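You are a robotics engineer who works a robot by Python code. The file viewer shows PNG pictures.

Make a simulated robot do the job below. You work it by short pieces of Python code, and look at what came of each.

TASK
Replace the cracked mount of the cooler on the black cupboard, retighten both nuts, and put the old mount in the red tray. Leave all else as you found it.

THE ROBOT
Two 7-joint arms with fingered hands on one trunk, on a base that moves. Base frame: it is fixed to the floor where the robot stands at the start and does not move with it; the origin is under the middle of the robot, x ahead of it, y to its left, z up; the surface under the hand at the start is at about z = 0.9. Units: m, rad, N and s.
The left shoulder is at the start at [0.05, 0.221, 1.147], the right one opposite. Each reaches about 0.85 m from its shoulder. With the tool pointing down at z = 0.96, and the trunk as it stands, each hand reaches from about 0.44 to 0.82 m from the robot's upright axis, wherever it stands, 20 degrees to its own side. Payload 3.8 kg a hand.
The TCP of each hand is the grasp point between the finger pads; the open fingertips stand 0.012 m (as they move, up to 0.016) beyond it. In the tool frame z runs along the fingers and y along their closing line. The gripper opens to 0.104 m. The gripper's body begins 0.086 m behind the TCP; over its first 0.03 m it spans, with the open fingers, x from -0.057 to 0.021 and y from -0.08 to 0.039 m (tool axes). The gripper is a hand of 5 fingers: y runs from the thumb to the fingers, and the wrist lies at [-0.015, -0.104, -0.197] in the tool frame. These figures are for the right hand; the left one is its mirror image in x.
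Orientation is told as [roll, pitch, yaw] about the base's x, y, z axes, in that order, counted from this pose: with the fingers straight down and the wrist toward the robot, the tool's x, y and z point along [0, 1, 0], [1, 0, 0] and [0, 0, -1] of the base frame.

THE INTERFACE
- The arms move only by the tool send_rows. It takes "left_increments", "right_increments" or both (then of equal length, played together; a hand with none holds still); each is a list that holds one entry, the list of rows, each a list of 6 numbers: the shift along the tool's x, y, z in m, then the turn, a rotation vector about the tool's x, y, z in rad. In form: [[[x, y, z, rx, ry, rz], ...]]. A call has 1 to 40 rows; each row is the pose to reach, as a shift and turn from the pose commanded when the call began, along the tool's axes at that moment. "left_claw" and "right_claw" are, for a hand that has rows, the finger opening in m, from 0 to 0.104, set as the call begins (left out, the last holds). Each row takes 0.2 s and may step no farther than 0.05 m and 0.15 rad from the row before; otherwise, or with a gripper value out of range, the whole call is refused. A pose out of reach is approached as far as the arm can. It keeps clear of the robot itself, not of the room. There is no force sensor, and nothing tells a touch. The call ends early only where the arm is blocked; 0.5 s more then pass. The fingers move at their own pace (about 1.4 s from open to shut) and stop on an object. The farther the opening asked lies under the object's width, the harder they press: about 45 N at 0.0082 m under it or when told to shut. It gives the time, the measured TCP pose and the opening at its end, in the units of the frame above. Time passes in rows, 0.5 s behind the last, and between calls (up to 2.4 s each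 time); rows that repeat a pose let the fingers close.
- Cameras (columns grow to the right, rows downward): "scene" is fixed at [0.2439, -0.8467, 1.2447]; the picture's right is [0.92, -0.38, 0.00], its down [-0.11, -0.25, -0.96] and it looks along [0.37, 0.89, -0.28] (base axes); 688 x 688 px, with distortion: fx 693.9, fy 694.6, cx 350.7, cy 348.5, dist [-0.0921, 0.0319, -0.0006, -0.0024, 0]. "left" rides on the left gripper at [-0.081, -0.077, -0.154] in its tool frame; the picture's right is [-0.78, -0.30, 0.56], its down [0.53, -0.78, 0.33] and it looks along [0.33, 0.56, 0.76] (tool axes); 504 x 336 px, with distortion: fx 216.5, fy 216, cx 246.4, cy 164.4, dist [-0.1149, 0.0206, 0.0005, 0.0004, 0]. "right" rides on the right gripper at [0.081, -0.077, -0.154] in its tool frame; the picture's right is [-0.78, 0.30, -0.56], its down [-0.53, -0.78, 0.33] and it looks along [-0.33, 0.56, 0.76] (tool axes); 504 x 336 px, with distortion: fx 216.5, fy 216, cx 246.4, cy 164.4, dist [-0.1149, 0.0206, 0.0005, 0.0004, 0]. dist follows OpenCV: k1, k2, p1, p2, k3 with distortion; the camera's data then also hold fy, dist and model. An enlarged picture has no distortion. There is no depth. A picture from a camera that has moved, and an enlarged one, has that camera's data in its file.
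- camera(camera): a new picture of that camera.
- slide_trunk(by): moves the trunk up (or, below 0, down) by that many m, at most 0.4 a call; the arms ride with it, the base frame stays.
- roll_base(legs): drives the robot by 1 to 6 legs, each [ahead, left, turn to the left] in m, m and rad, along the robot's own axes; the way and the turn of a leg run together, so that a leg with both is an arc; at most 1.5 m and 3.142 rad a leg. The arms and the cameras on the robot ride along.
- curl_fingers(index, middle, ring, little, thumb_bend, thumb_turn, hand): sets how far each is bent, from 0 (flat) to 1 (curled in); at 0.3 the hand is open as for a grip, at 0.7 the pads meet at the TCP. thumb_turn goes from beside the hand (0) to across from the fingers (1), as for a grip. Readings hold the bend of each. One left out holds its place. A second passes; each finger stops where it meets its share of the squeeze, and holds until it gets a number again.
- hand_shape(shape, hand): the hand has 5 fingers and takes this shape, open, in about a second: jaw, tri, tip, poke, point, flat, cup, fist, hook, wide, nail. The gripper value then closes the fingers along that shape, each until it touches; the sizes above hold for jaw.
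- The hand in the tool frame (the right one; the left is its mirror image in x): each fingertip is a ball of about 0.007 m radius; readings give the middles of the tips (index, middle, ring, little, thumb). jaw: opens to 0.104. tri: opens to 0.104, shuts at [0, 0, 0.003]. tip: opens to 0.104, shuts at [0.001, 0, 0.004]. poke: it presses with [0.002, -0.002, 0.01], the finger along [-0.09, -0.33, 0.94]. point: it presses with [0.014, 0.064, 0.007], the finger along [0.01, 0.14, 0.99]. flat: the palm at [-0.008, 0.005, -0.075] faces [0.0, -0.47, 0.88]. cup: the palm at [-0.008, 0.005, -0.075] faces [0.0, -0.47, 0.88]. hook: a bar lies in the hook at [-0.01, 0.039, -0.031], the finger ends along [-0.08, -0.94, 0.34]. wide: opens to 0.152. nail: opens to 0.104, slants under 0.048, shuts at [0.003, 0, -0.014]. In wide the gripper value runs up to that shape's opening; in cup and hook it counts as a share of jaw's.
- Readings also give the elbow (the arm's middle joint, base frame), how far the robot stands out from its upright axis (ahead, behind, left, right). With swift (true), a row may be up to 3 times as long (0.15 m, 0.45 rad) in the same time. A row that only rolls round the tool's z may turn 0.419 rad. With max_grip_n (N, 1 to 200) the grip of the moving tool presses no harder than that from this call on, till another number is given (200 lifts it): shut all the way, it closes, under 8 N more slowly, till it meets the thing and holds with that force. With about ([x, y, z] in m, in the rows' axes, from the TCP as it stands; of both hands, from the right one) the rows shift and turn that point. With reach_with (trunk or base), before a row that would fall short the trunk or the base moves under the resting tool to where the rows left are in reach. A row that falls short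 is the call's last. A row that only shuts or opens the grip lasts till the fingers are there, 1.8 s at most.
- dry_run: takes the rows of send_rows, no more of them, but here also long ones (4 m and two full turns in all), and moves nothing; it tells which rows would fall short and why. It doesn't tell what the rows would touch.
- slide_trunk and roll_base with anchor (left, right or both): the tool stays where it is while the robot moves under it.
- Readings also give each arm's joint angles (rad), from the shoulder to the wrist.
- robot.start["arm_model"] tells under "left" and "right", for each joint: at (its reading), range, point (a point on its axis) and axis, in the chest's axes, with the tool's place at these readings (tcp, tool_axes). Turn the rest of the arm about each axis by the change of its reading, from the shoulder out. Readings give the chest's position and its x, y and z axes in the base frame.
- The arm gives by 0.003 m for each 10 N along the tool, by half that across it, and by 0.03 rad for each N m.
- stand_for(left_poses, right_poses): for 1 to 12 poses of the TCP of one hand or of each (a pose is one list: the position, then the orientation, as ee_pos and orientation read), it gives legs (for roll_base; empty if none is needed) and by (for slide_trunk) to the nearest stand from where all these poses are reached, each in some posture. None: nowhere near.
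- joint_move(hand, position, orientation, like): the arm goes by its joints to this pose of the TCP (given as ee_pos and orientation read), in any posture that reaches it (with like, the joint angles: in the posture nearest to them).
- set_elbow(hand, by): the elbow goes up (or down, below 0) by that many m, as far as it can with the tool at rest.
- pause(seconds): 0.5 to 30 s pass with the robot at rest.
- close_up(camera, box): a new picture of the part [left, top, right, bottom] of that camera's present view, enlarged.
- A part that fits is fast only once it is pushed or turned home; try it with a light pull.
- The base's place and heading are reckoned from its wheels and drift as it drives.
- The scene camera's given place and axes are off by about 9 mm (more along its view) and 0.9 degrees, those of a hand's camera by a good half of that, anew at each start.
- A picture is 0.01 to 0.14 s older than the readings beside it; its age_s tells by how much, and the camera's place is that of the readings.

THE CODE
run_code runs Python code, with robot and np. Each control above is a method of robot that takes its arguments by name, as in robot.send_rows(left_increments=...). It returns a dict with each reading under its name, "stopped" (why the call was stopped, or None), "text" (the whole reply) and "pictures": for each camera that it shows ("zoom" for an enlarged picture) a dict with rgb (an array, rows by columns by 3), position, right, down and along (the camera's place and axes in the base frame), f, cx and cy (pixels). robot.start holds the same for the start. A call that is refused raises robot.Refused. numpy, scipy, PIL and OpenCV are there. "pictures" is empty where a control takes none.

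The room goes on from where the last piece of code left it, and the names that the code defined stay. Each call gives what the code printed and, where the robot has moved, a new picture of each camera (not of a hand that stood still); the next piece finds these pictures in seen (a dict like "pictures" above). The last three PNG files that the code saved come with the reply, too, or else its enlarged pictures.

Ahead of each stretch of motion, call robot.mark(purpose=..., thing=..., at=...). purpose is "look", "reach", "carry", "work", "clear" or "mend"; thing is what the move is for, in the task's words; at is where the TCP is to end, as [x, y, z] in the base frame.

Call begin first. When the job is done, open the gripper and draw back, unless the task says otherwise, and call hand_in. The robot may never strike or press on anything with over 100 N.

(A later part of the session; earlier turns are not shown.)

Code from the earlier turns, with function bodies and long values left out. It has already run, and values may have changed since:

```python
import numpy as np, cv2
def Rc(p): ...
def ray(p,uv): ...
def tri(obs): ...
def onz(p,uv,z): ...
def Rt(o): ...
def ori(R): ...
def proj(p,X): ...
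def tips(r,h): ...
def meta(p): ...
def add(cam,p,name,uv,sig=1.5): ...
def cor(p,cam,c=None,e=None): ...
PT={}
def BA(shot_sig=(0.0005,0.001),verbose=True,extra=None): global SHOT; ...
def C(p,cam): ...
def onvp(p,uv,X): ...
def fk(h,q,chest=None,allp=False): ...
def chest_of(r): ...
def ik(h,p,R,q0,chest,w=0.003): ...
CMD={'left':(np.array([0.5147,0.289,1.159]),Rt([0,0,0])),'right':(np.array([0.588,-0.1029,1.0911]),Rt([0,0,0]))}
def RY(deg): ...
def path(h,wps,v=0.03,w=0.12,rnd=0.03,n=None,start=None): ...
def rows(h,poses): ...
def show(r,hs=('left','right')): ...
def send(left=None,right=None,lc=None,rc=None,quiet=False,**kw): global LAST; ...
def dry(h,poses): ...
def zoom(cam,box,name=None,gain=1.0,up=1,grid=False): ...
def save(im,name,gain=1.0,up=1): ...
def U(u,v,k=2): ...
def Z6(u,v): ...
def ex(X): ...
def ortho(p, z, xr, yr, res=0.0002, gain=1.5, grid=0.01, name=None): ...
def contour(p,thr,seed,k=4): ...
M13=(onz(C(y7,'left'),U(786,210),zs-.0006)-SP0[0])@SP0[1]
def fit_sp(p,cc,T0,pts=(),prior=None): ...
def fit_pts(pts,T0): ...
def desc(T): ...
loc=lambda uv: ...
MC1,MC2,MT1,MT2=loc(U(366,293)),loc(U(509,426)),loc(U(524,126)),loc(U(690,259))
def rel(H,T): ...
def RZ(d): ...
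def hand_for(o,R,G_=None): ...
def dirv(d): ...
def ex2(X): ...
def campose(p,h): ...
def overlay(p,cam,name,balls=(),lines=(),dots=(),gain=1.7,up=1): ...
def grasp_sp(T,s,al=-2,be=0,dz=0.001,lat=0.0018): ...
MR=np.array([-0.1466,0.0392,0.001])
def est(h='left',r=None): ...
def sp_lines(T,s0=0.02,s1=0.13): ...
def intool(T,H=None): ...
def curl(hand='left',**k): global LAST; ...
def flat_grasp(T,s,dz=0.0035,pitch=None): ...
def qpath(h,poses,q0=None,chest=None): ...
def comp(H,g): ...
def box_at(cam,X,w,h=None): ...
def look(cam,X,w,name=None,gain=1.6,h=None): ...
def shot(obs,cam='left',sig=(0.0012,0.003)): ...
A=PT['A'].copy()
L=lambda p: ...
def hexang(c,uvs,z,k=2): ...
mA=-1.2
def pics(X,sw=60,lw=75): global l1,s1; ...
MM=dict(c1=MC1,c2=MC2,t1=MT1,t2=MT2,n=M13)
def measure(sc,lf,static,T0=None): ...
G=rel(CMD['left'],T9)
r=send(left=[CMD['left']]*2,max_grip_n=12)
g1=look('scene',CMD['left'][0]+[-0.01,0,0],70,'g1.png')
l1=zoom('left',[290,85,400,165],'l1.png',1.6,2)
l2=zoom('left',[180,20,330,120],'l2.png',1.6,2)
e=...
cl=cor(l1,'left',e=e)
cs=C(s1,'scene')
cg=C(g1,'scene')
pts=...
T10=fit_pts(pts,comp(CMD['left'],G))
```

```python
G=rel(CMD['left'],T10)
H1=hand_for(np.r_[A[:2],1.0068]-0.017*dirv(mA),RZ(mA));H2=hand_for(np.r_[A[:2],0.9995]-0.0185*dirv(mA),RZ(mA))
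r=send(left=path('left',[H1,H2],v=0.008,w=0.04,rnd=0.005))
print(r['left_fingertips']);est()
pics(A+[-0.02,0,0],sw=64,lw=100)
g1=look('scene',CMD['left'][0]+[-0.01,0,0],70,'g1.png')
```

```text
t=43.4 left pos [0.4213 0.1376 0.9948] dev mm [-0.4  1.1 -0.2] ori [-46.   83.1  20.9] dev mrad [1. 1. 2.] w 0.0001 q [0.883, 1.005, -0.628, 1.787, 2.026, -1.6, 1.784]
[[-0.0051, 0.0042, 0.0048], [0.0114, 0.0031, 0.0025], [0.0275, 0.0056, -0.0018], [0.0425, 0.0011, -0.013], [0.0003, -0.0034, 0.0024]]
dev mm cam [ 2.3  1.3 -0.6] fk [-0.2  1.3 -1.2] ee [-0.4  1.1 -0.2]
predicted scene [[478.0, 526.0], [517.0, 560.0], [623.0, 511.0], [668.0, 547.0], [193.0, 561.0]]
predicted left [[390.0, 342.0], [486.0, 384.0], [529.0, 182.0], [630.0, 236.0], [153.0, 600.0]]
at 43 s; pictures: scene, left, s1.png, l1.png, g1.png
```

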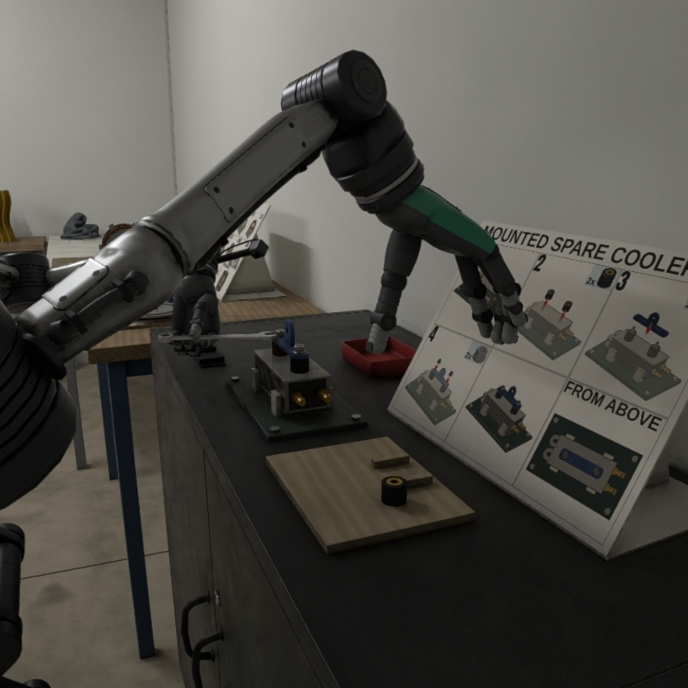

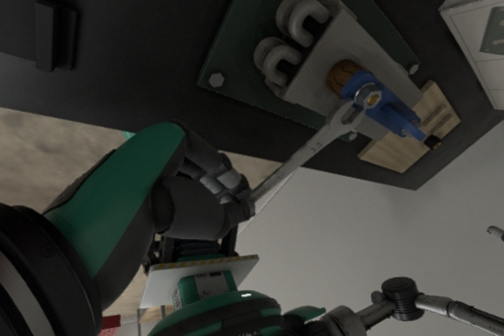

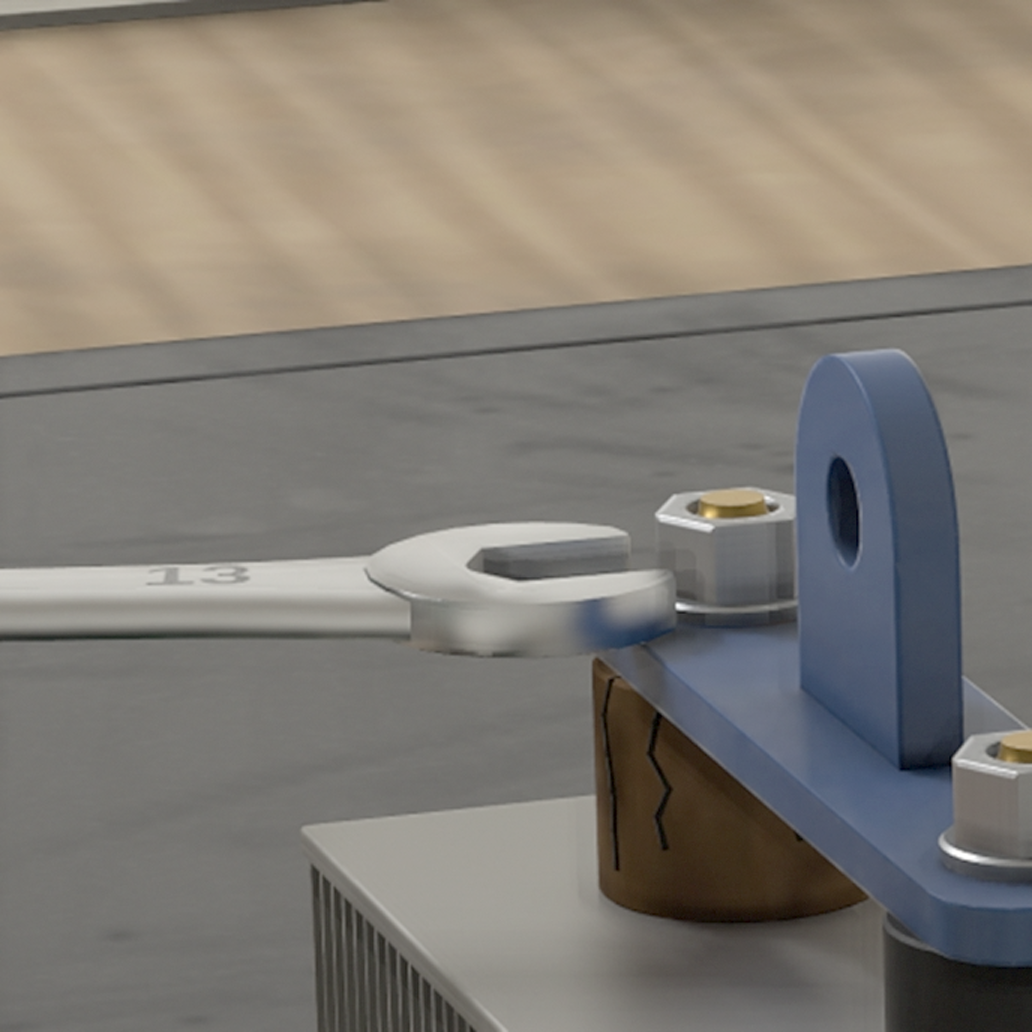

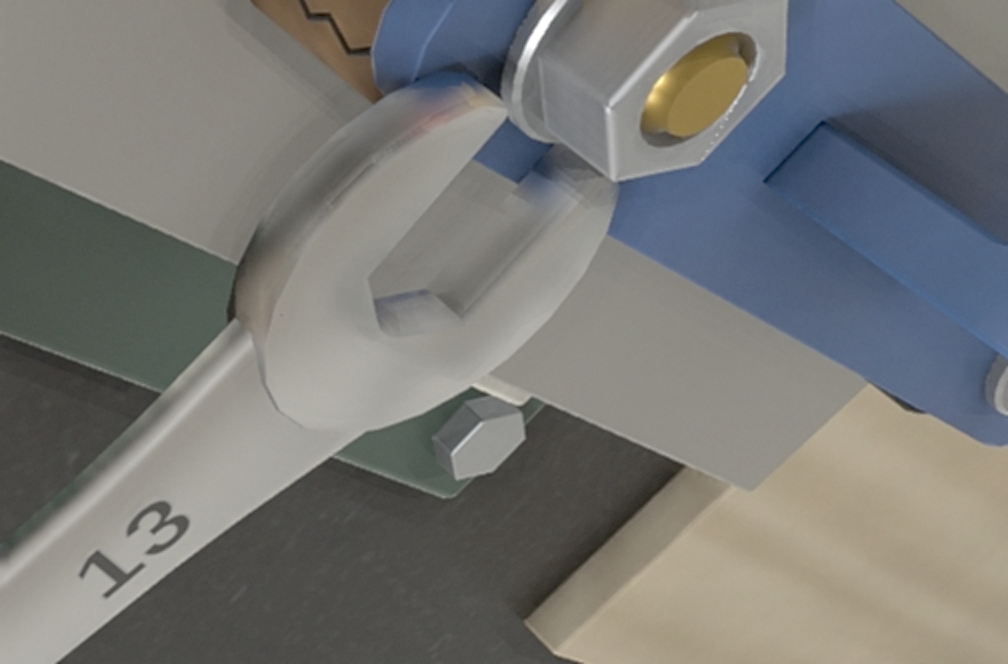

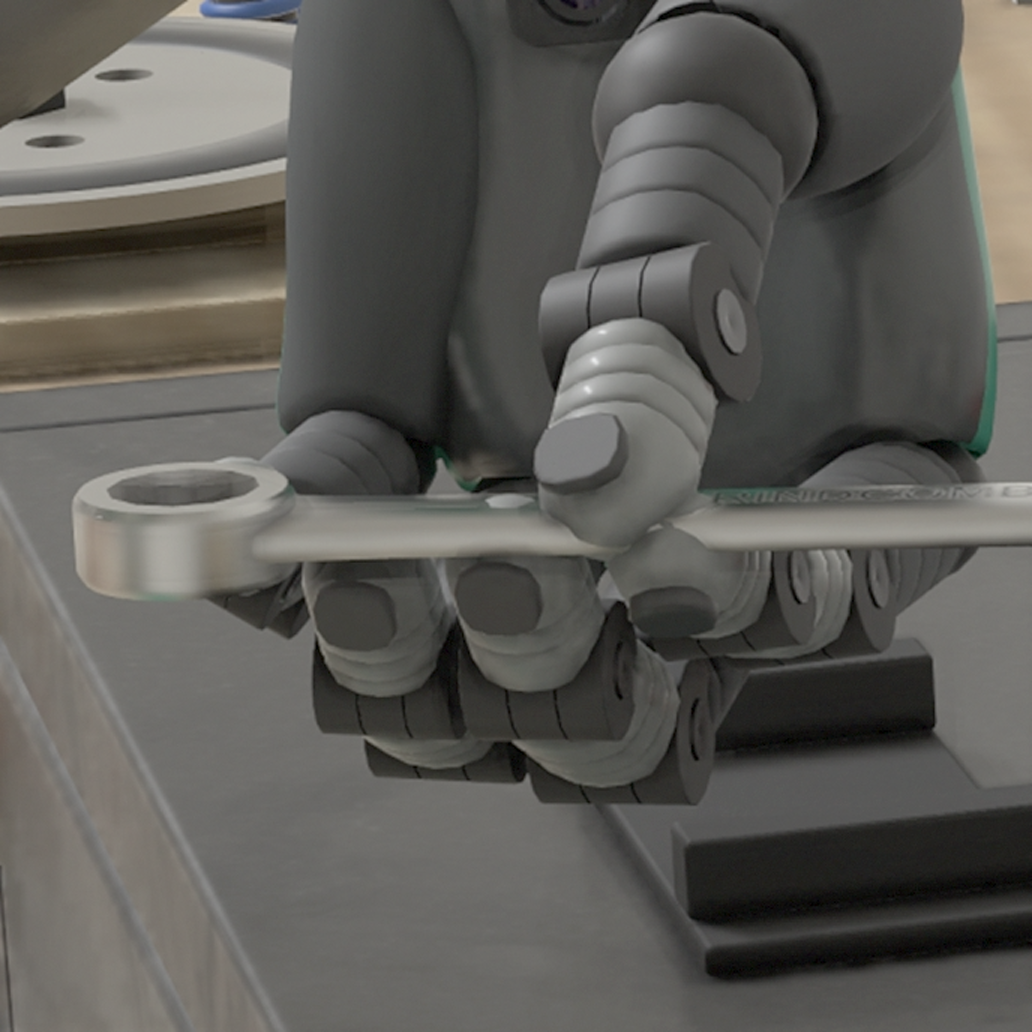

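```python
def measure(sc,lf,static,ring=None,T0=None):
    e=shot([(l1,X,U(*uv),1.) for X,uv in static])
    cl=cor(l1,'left',e=e);cs=C(s1,'scene')
    pts=[(cl,MM[k],U(*uv),2 if k[0]=='t' else 1.2) for k,uv in lf.items()]+[(cs,MM[k],U(*uv,1.5),2 if k[0]=='t' else 1.5) for k,uv in sc.items()]
    if ring: pts.append((C(g1,'scene'),MR,U(*ring,1.5),2))
    T=fit_pts(pts,T0 or comp(CMD['left'],G));print(desc(T),[np.round(proj(p,T[0]+T[1]@m)[0]-u,1) for p,m,u,s in pts]);return T,cl
T11,cl=measure(dict(c1=(484,548),c2=(523,580),t1=(626,534),t2=(666,570),n=(198,576)),dict(c1=(368,279),c2=(463,320),t1=(508,113),t2=(610,181),n=(136,550)),[(A,(708,97)),(PT['nr'],(489,445))],ring=(183,487))
intool(T11);print('nut in spanner frame',T11[1].T@(A-T11[0]))
```

```text
shot corr [-1.726  -0.5385  0.4738  0.3198 -0.0604 -0.3363] res [-0.   0.3  0.  -0.3]
centre [0.5251 0.1056 0.9968] roll -0.0 pitch 0.8 mouth -1.4 [array([ 0.6, -0.1]), array([1.6, 2.3]), array([-0.5,  0.1]), array([-0.2, -4.7]), array([-1.1, -1.5]), array([-1.4, -0.8]), array([-1.7,  0.7]), array([ 0.6, -0.4]), array([ 3.5, -0.4]), array([0.1, 1.3]), array([-2.6, -0.9])]
normal in tool [-0.0999 -0.991  -0.089 ] tail dir [ 0.9874 -0.1098  0.1143]
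0.02 world [0.5053 0.1095 0.9945] tool [-0.0871  0.0089 -0.0078]
0.037 world [0.489  0.1143 0.9947] tool [-0.0703  0.007  -0.0059]
0.054 world [0.4727 0.1191 0.9949] tool [-0.0535  0.0051 -0.004 ]
0.07 world [0.4574 0.1236 0.9951] tool [-0.0377  0.0034 -0.0021]
0.1 world [0.4286 0.1321 0.9955] tool [-0.0081  0.0001  0.0013]
0.152 world [0.3787 0.1468 0.9962] tool [ 0.0432 -0.0056  0.0072]
nut in spanner frame [ 0.0175 -0.0024  0.005 ]
at 43 s; pictures: none, as the robot has not moved
```

```python
G=rel(CMD['left'],T11)
H1=hand_for(np.r_[A[:2],0.9995]-0.0155*dirv(mA),RZ(mA));H2=hand_for(np.r_[A[:2],0.9995]+0.0004*dirv(mA),RZ(mA))
r=send(left=[H1]+path('left',[H2],v=0.005,start=H1))
print(r['left_fingertips']);est()
pics(A+[-0.015,0,0],sw=64,lw=100)
g1=look('scene',CMD['left'][0]+[-0.01,0,0],70,'g1.png')
```

```text
t=44.9 left pos [0.4345 0.1349 0.9957] dev mm [-5.   1.5 -0.6] ori [-48.2  82.8  18.3] dev mrad [-2.  8. -8.] w 0.0001 q [0.927, 0.953, -0.646, 1.726, 2.002, -1.625, 1.777]
[[-0.0051, 0.0042, 0.0048], [0.0117, 0.0033, 0.0042], [0.0275, 0.0056, -0.0018], [0.0425, 0.0011, -0.013], [0.0015, -0.0049, 0.0032]]
dev mm cam [-3.9  1.6  0.1] fk [-4.7  1.8  1.2] ee [-5.   1.5 -0.6]
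predicted scene [[625.0, 524.0], [667.0, 558.0], [769.0, 509.0], [816.0, 544.0], [345.0, 559.0]]
predicted left [[527.0, 183.0], [626.0, 232.0], [673.0, 8.0], [778.0, 70.0], [279.0, 466.0]]
at 45 s; pictures: scene, left, s1.png, l1.png, g1.png
```

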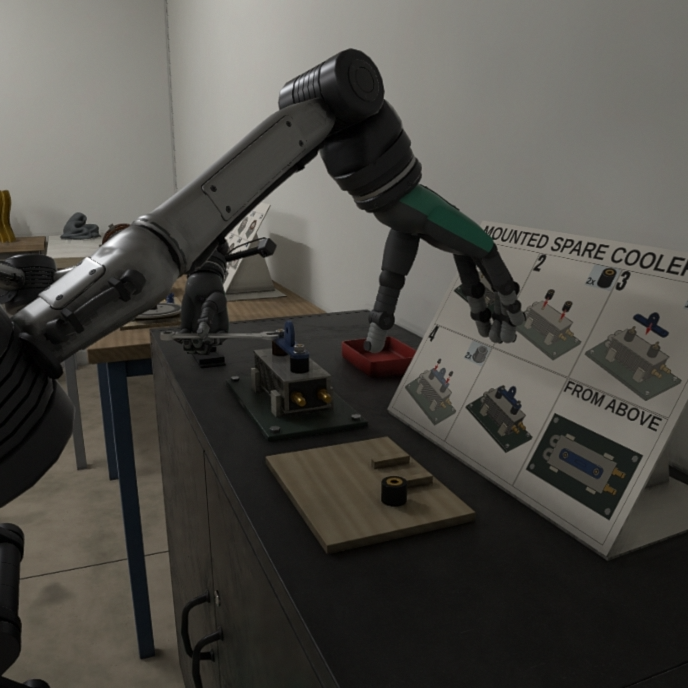

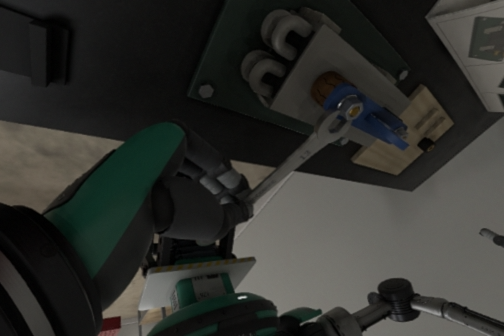

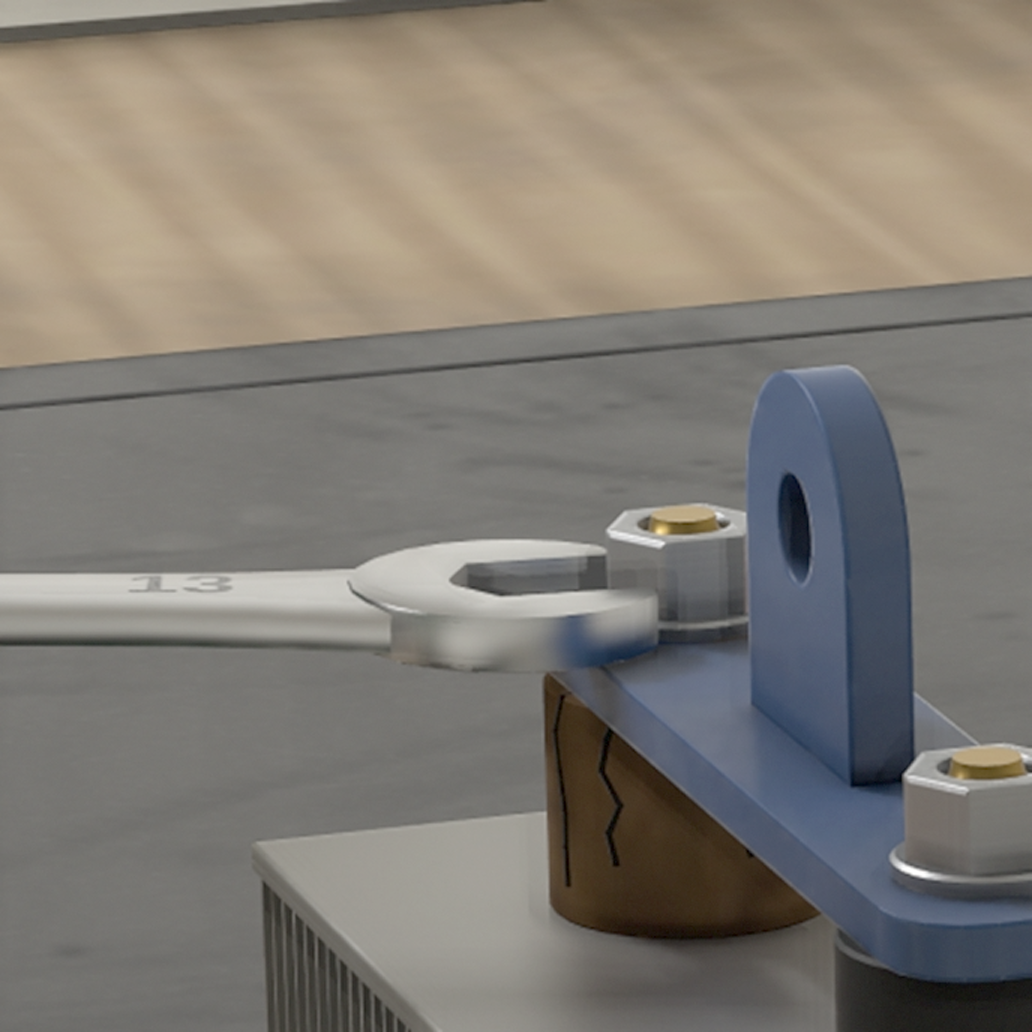

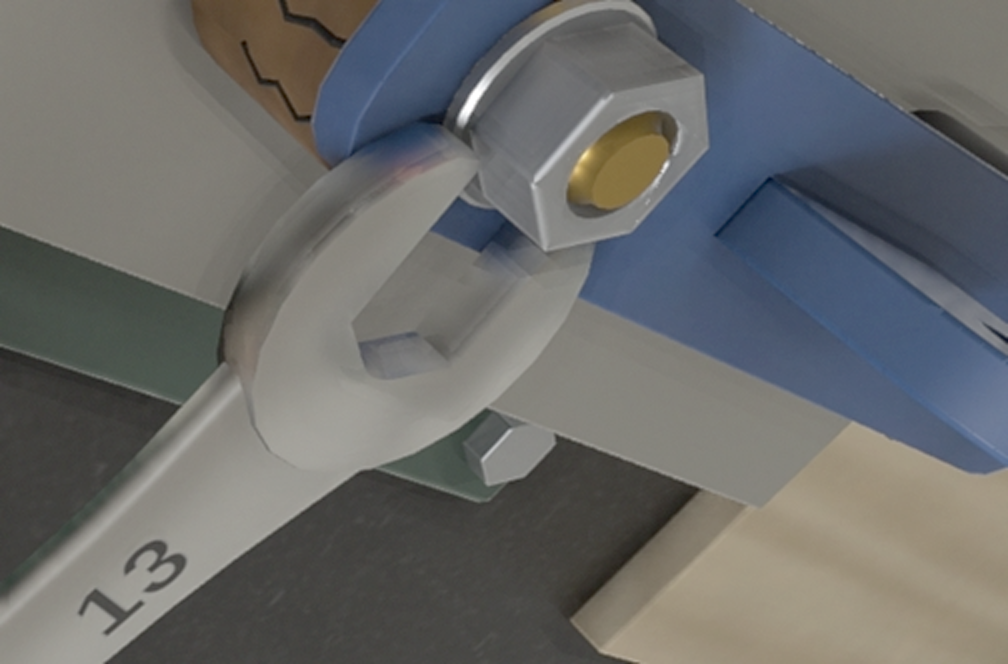

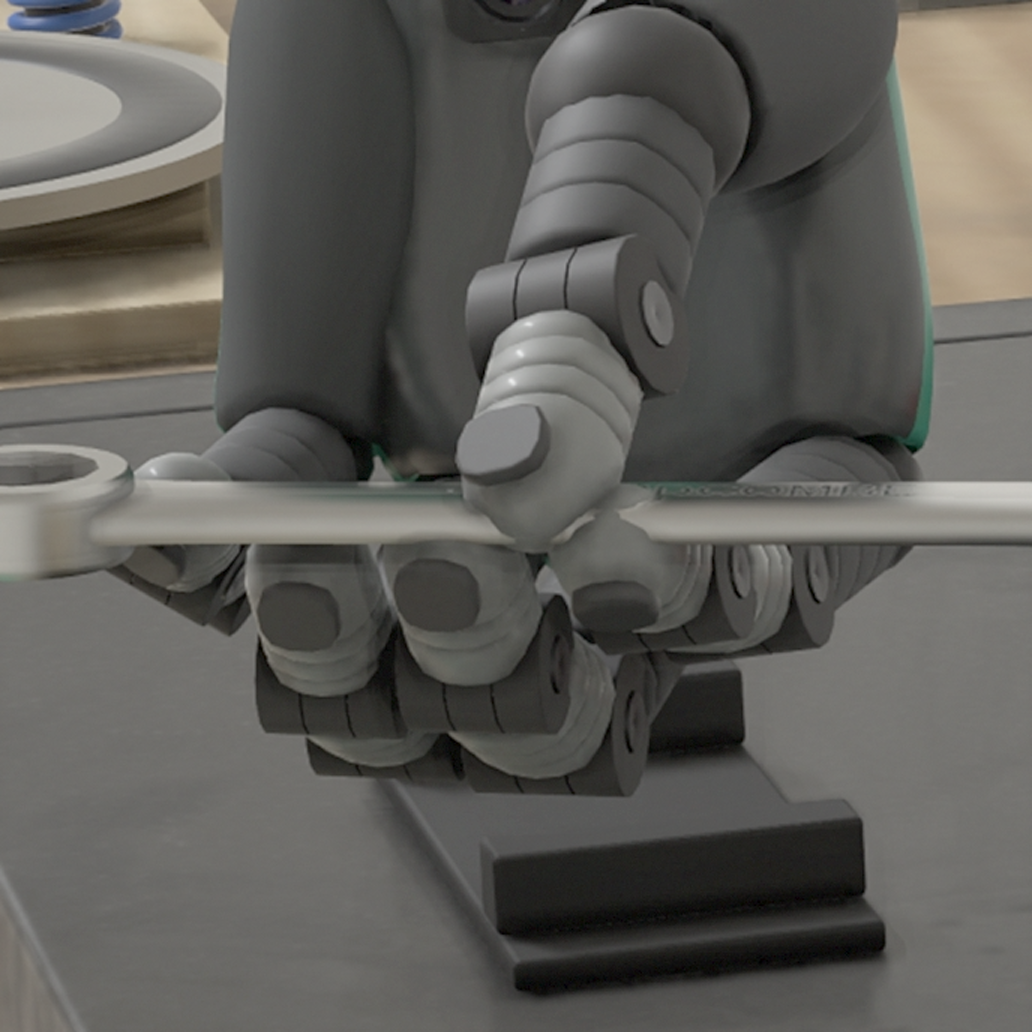

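```python
T12,cl=measure(dict(c1=(468,564),c2=(505,596),t2=(650,592),n=(181,584)),dict(c1=(352,325),c2=(448,366),t1=(481,165),n=(133,587)),[(A,(631,173)),(PT['nr'],(520,451))])
print('nut in spanner frame',T12[1].T@(A-T12[0]))
Hact=(CMD['left'][0]+[-0.0045,0.0016,0],CMD['left'][1]);intool(T12,Hact)
G=rel(Hact,T12)
H1=hand_for(np.r_[A[:2],1.001]-0.0175*dirv(mA),RZ(mA));H1=(H1[0]-[0,0.001,0],H1[1]);print(H1[0]-CMD['left'][0])
robot.mark(purpose='mend',thing='spanner at the left nut',at=H1[0].tolist())
r=send(left=path('left',[H1],v=0.005,w=0.03))
print(r['left_fingertips']);est()
pics(A+[-0.02,0,0],sw=64,lw=100)
g1=look('scene',CMD['left'][0]+[-0.02,0,0],70,'g1.png')
```

```text
shot corr [-0.2533 -0.2819  0.385  -0.3669 -0.0228  0.1053] res [ 0.   0.1  0.  -0.1]
centre [0.5275 0.1038 0.9969] roll 0.3 pitch 2.4 mouth -2.9 [array([ 0.5, -0.9]), array([ 1.3, -0.1]), array([-1.1, -0.5]), array([ 0.6, -0.8]), array([-1.5, -1. ]), array([-2.7,  1.3]), array([ 1.8, -0.3]), array([-0.7, -0.1])]
nut in spanner frame [ 0.0148 -0.0002  0.0053]
normal in tool [-0.1405 -0.9852 -0.0982] tail dir [ 0.9856 -0.1487  0.0811]
0.02 world [0.5079 0.1083 0.9951] tool [-0.077   0.0093 -0.0035]
0.037 world [0.4917 0.1135 0.9958] tool [-0.0602  0.0068 -0.0021]
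0.054 world [0.4755 0.1187 0.9965] tool [-0.0435  0.0042 -0.0007]
0.07 world [0.4603 0.1236 0.9972] tool [-0.0277  0.0018  0.0006]
0.1 world [0.4318 0.1328 0.9984] tool [ 0.0019 -0.0026  0.003 ]
0.152 world [0.3824 0.1488 1.0006] tool [ 0.0531 -0.0103  0.0072]
[-0.0078 -0.0028  0.0001]
t=46.1 left pos [0.4294 0.1316 0.9962] dev mm [-2.3  1.  -0.2] ori [-55.1  80.2  13.8] dev mrad [-0.  0.  3.] w 0.0001 q [0.874, 1.007, -0.614, 1.81, 1.995, -1.545, 1.785]
[[-0.0051, 0.0042, 0.0048], [0.0117, 0.0033, 0.0042], [0.0275, 0.0056, -0.0018], [0.0425, 0.0011, -0.013], [0.0009, -0.0045, 0.0034]]
dev mm cam [-0.   1.8  0.1] fk [-0.7  1.2  0.2] ee [-2.3  1.  -0.2]
predicted scene [[491.0, 512.0], [530.0, 546.0], [636.0, 497.0], [681.0, 533.0], [206.0, 547.0]]
predicted left [[418.0, 340.0], [513.0, 383.0], [544.0, 182.0], [645.0, 237.0], [197.0, 601.0]]
at 46 s; pictures: scene, left, s1.png, l1.png, g1.png
```

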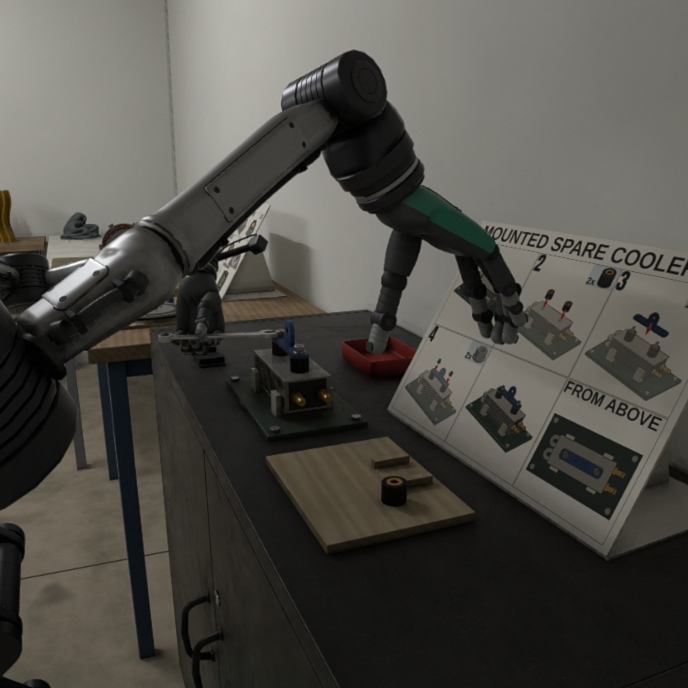

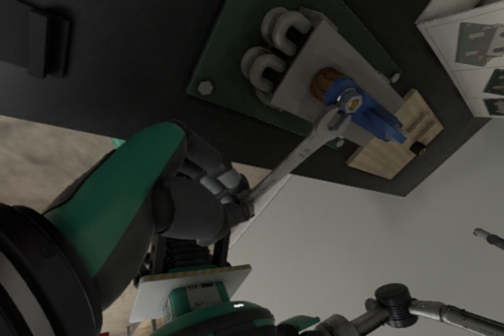

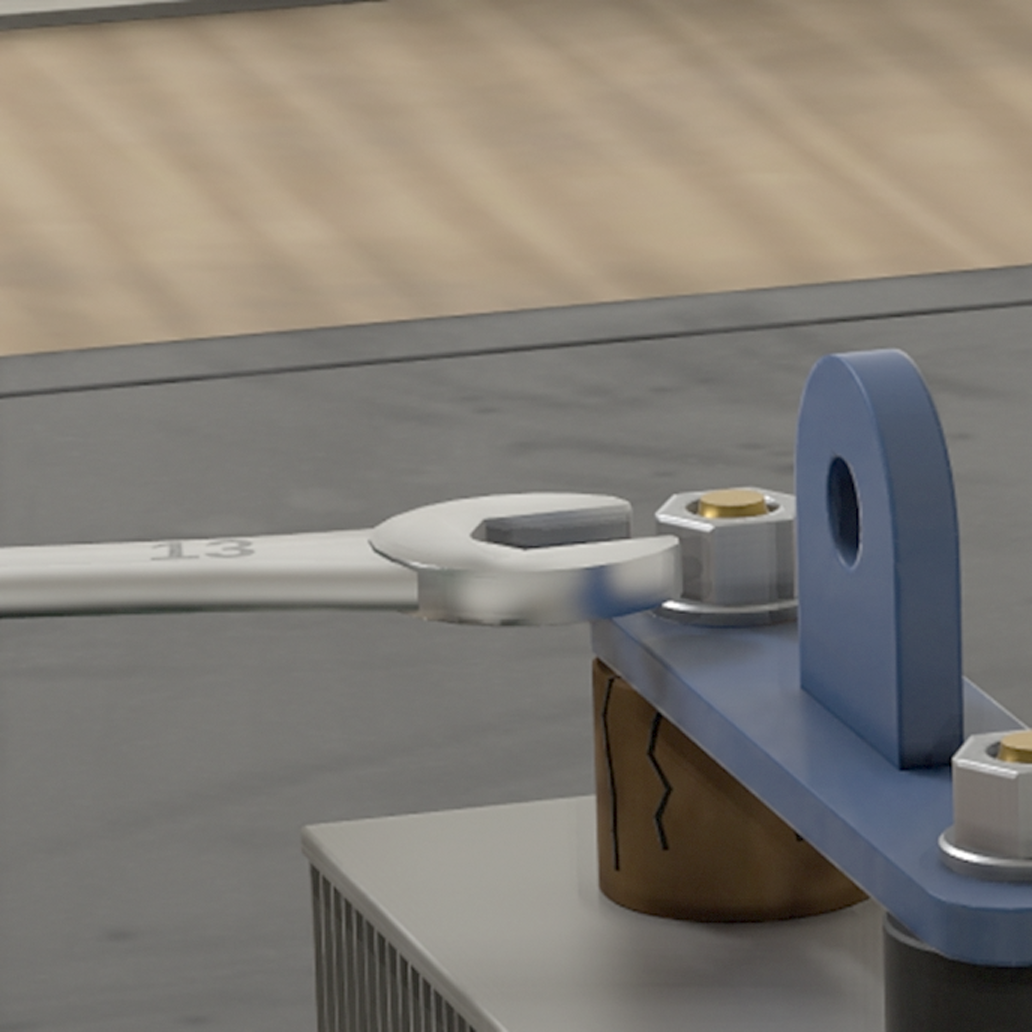

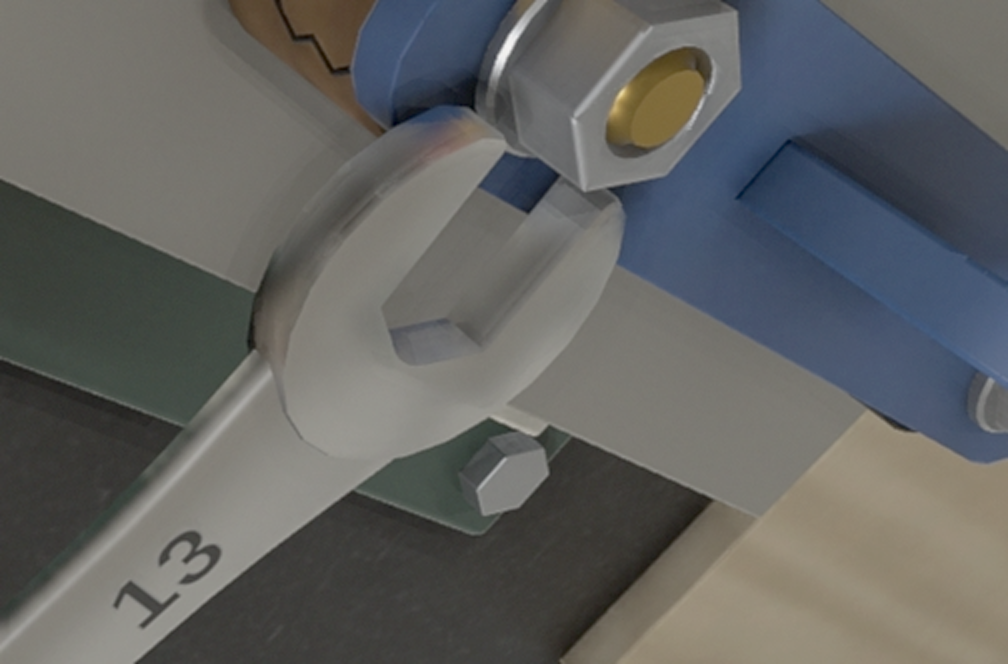

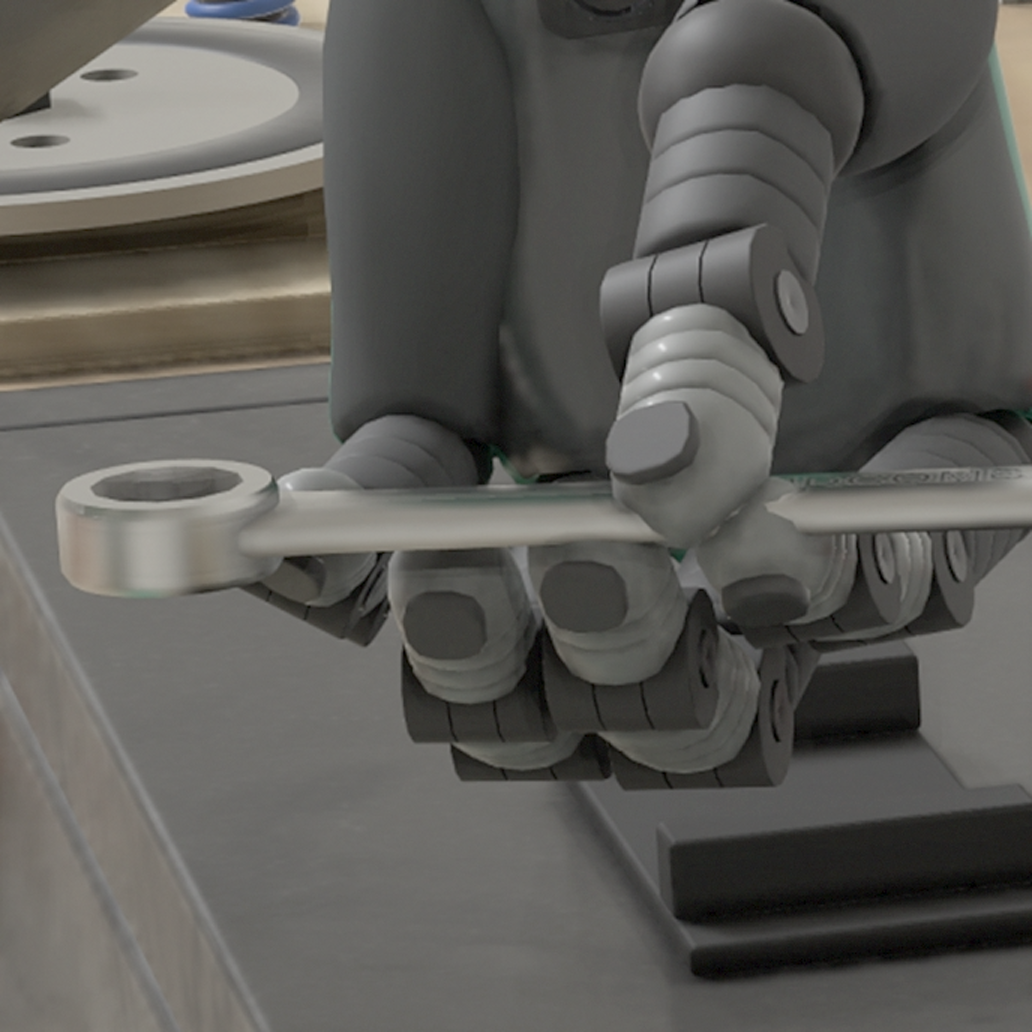

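```python
T13,cl=measure(dict(c1=(486,518),c2=(525,549),t1=(628,501),t2=(672,537),n=(202,550)),dict(c1=(383,306),c2=(483,348),t1=(506,147),t2=(616,203),n=(168,578)),[(A,(673,108)),(PT['nr'],(517,481))],ring=(167,485))
intool(T13);print('nut in spanner frame',T13[1].T@(A-T13[0]))
```

```text
shot corr [-1.0243 -0.4951  0.2872  0.4786 -0.4246  0.2953] res [-0.   0.3  0.  -0.4]
centre [0.5253 0.1056 0.9998] roll -0.6 pitch 0.1 mouth -0.3 [array([ 1.1, -0.4]), array([1.5, 0.9]), array([ 1.9, -2.3]), array([ 0.4, -2.2]), array([ 0.2, -2.4]), array([-2.7, -0.6]), array([-1.3,  0.3]), array([-1.3,  0.5]), array([ 0.9, -0.9]), array([-1.6,  1.6]), array([-3.3, -1. ])]
normal in tool [-0.139  -0.9844 -0.1083] tail dir [ 0.9841 -0.1495  0.0964]
0.02 world [0.5055 0.1092 0.9972] tool [-0.0758  0.0106 -0.0063]
0.037 world [0.4891 0.1136 0.9972] tool [-0.0591  0.0081 -0.0047]
0.054 world [0.4727 0.1181 0.9972] tool [-0.0424  0.0056 -0.003 ]
0.07 world [0.4573 0.1224 0.9971] tool [-0.0266  0.0032 -0.0015]
0.1 world [0.4283 0.1303 0.9971] tool [ 0.0029 -0.0013  0.0014]
0.152 world [0.3782 0.144  0.9971] tool [ 0.0541 -0.0091  0.0064]
nut in spanner frame [ 0.0173 -0.0027  0.0018]
at 46 s; pictures: none, as the robot has not moved
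```

```python
G=rel(CMD['left'],T13)
H1=hand_for(np.r_[A[:2],1.0]-0.0168*dirv(mA),RZ(mA));H2=hand_for(np.r_[A[:2],1.0]-0.0095*dirv(mA),RZ(mA))
robot.mark(purpose='work',thing='left nut: put the spanner on',at=H2[0].tolist())
r=send(left=[H1]+path('left',[H2],v=0.004,start=H1))
print(r['left_fingertips']);est()
pics(A+[-0.015,0,0],sw=64,lw=100)
```

```text
t=47.6 left pos [0.4389 0.1306 0.9965] dev mm [-1.   1.1 -0.2] ori [-52.9  79.8  15. ] dev mrad [-2. -1.  1.] w 0.0001 q [0.911, 0.969, -0.632, 1.763, 1.977, -1.578, 1.773]
[[-0.0051, 0.0042, 0.0048], [0.0111, 0.0041, 0.0036], [0.0275, 0.0056, -0.0018], [0.0425, 0.0011, -0.013], [-0.0003, -0.0041, 0.0033]]
dev mm cam [1.4 1.2 0.1] fk [-0.3  1.4  0.1] ee [-1.   1.1 -0.2]
predicted scene [[523.0, 529.0], [563.0, 562.0], [667.0, 513.0], [713.0, 549.0], [240.0, 563.0]]
predicted left [[435.0, 300.0], [537.0, 343.0], [559.0, 137.0], [667.0, 192.0], [218.0, 568.0]]
at 48 s; pictures: scene, left, s1.png, l1.png
```

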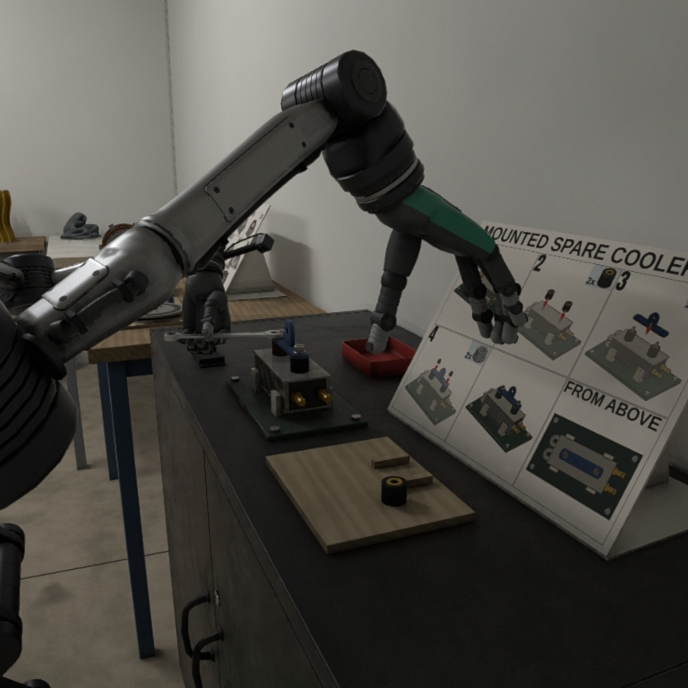

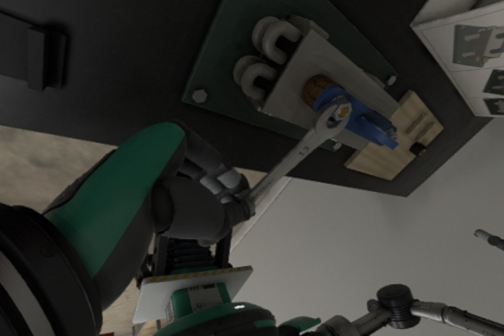

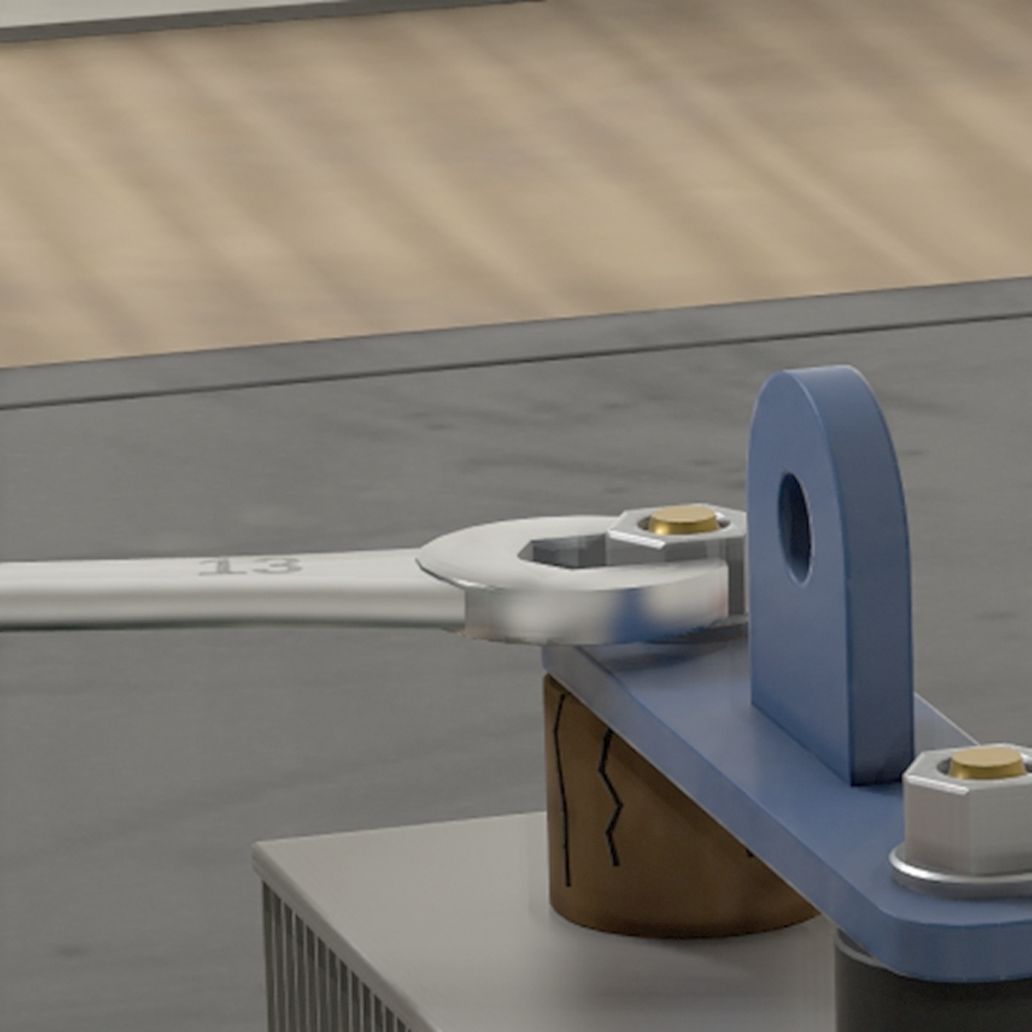

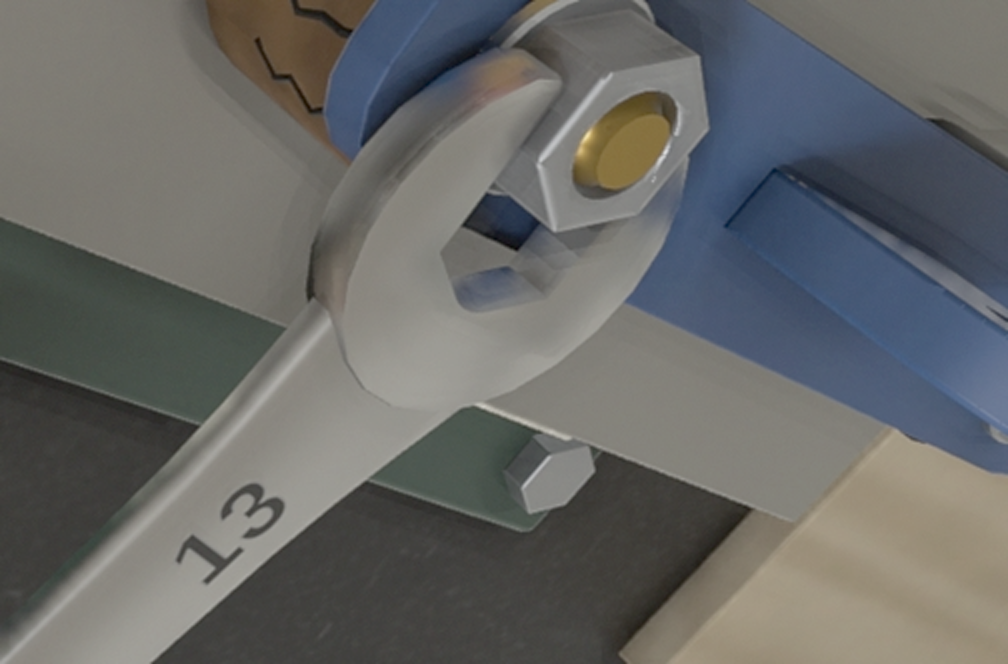

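```python
T14,cl=measure(dict(c1=(533,540),c2=(571,569),t2=(720,561),n=(249,566)),dict(c1=(441,255),c2=(544,296),t1=(562,87),n=(230,533)),[(A,(637,152)),(PT['nr'],(561,478))])
print('nut in spanner frame',T14[1].T@(A-T14[0]))
d=(T14[1].T@(A-T14[0]))[0]
H=(CMD['left'][0]+(d+0.0003)*dirv(mA),CMD['left'][1])
send(left=path('left',[H],v=0.004))
def arc(h,Cn,deg,step=3.0,start=None,dz=0.0):
    p0,Q0=start or CMD[h];n=max(1,int(np.ceil(abs(deg)/step)));out=[]
    for i in range(1,n+1):
        R=RZ(deg*i/n);c=np.r_[Cn[:2],p0[2]];out.append((c+R@(p0-c)+[0,0,dz*i/n],R@Q0))
    return out
HA0=CMD['left']
robot.mark(purpose='work',thing='left nut: loosen',at=arc('left',A,10)[-1][0].tolist())
r=send(left=arc('left',A,10,2.5))
print(r['left_fingertips']);est()
pics(A+[-0.015,0,0],sw=64,lw=100)
g1=look('scene',CMD['left'][0]+[-0.02,0,0],70,'g1.png')
```

```text
shot corr [-1.8567 -0.2473  0.4833 -0.5241  0.9093 -1.0357] res [-0.1  0.2  0.1 -0.1]
centre [0.5339 0.1035 0.9988] roll -0.4 pitch 1.6 mouth -0.7 [array([-0. , -0.8]), array([0.6, 1.1]), array([-0.3, -1. ]), array([ 0.1, -0.4]), array([-1.8, -1.2]), array([0.5, 1.3]), array([1. , 0.1]), array([-0.3, -0.1])]
nut in spanner frame [ 0.0085 -0.0006  0.003 ]
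t=48.7 left pos [0.4473 0.1307 0.9965] dev mm [-1.4  1.4 -0.2] ori [-52.8  80.   15. ] dev mrad [-3.  3. -1.] w 0.0001 q [0.932, 0.942, -0.642, 1.724, 1.965, -1.592, 1.765]
t=49.8 left pos [0.443  0.1145 0.9974] dev mm [-2.6  1.9  0.7] ori [-52.2  80.   25.6] dev mrad [-1.  2. -1.] w 0.0001 q [0.852, 1.021, -0.611, 1.89, 1.929, -1.408, 1.948]
[[-0.0051, 0.0042, 0.0048], [0.0111, 0.0041, 0.0036], [0.0275, 0.0056, -0.0018], [0.0425, 0.0011, -0.013], [-0.0003, -0.0041, 0.0033]]
dev mm cam [-1.7  1.2  0.6] fk [-0.7  0.7  0.8] ee [-2.6  1.9  0.7]
predicted scene [[606.0, 523.0], [670.0, 554.0], [739.0, 502.0], [810.0, 535.0], [343.0, 569.0]]
predicted left [[526.0, 211.0], [630.0, 256.0], [653.0, 43.0], [764.0, 100.0], [306.0, 487.0]]
at 50 s; pictures: scene, left, s1.png, l1.png, g1.png
```

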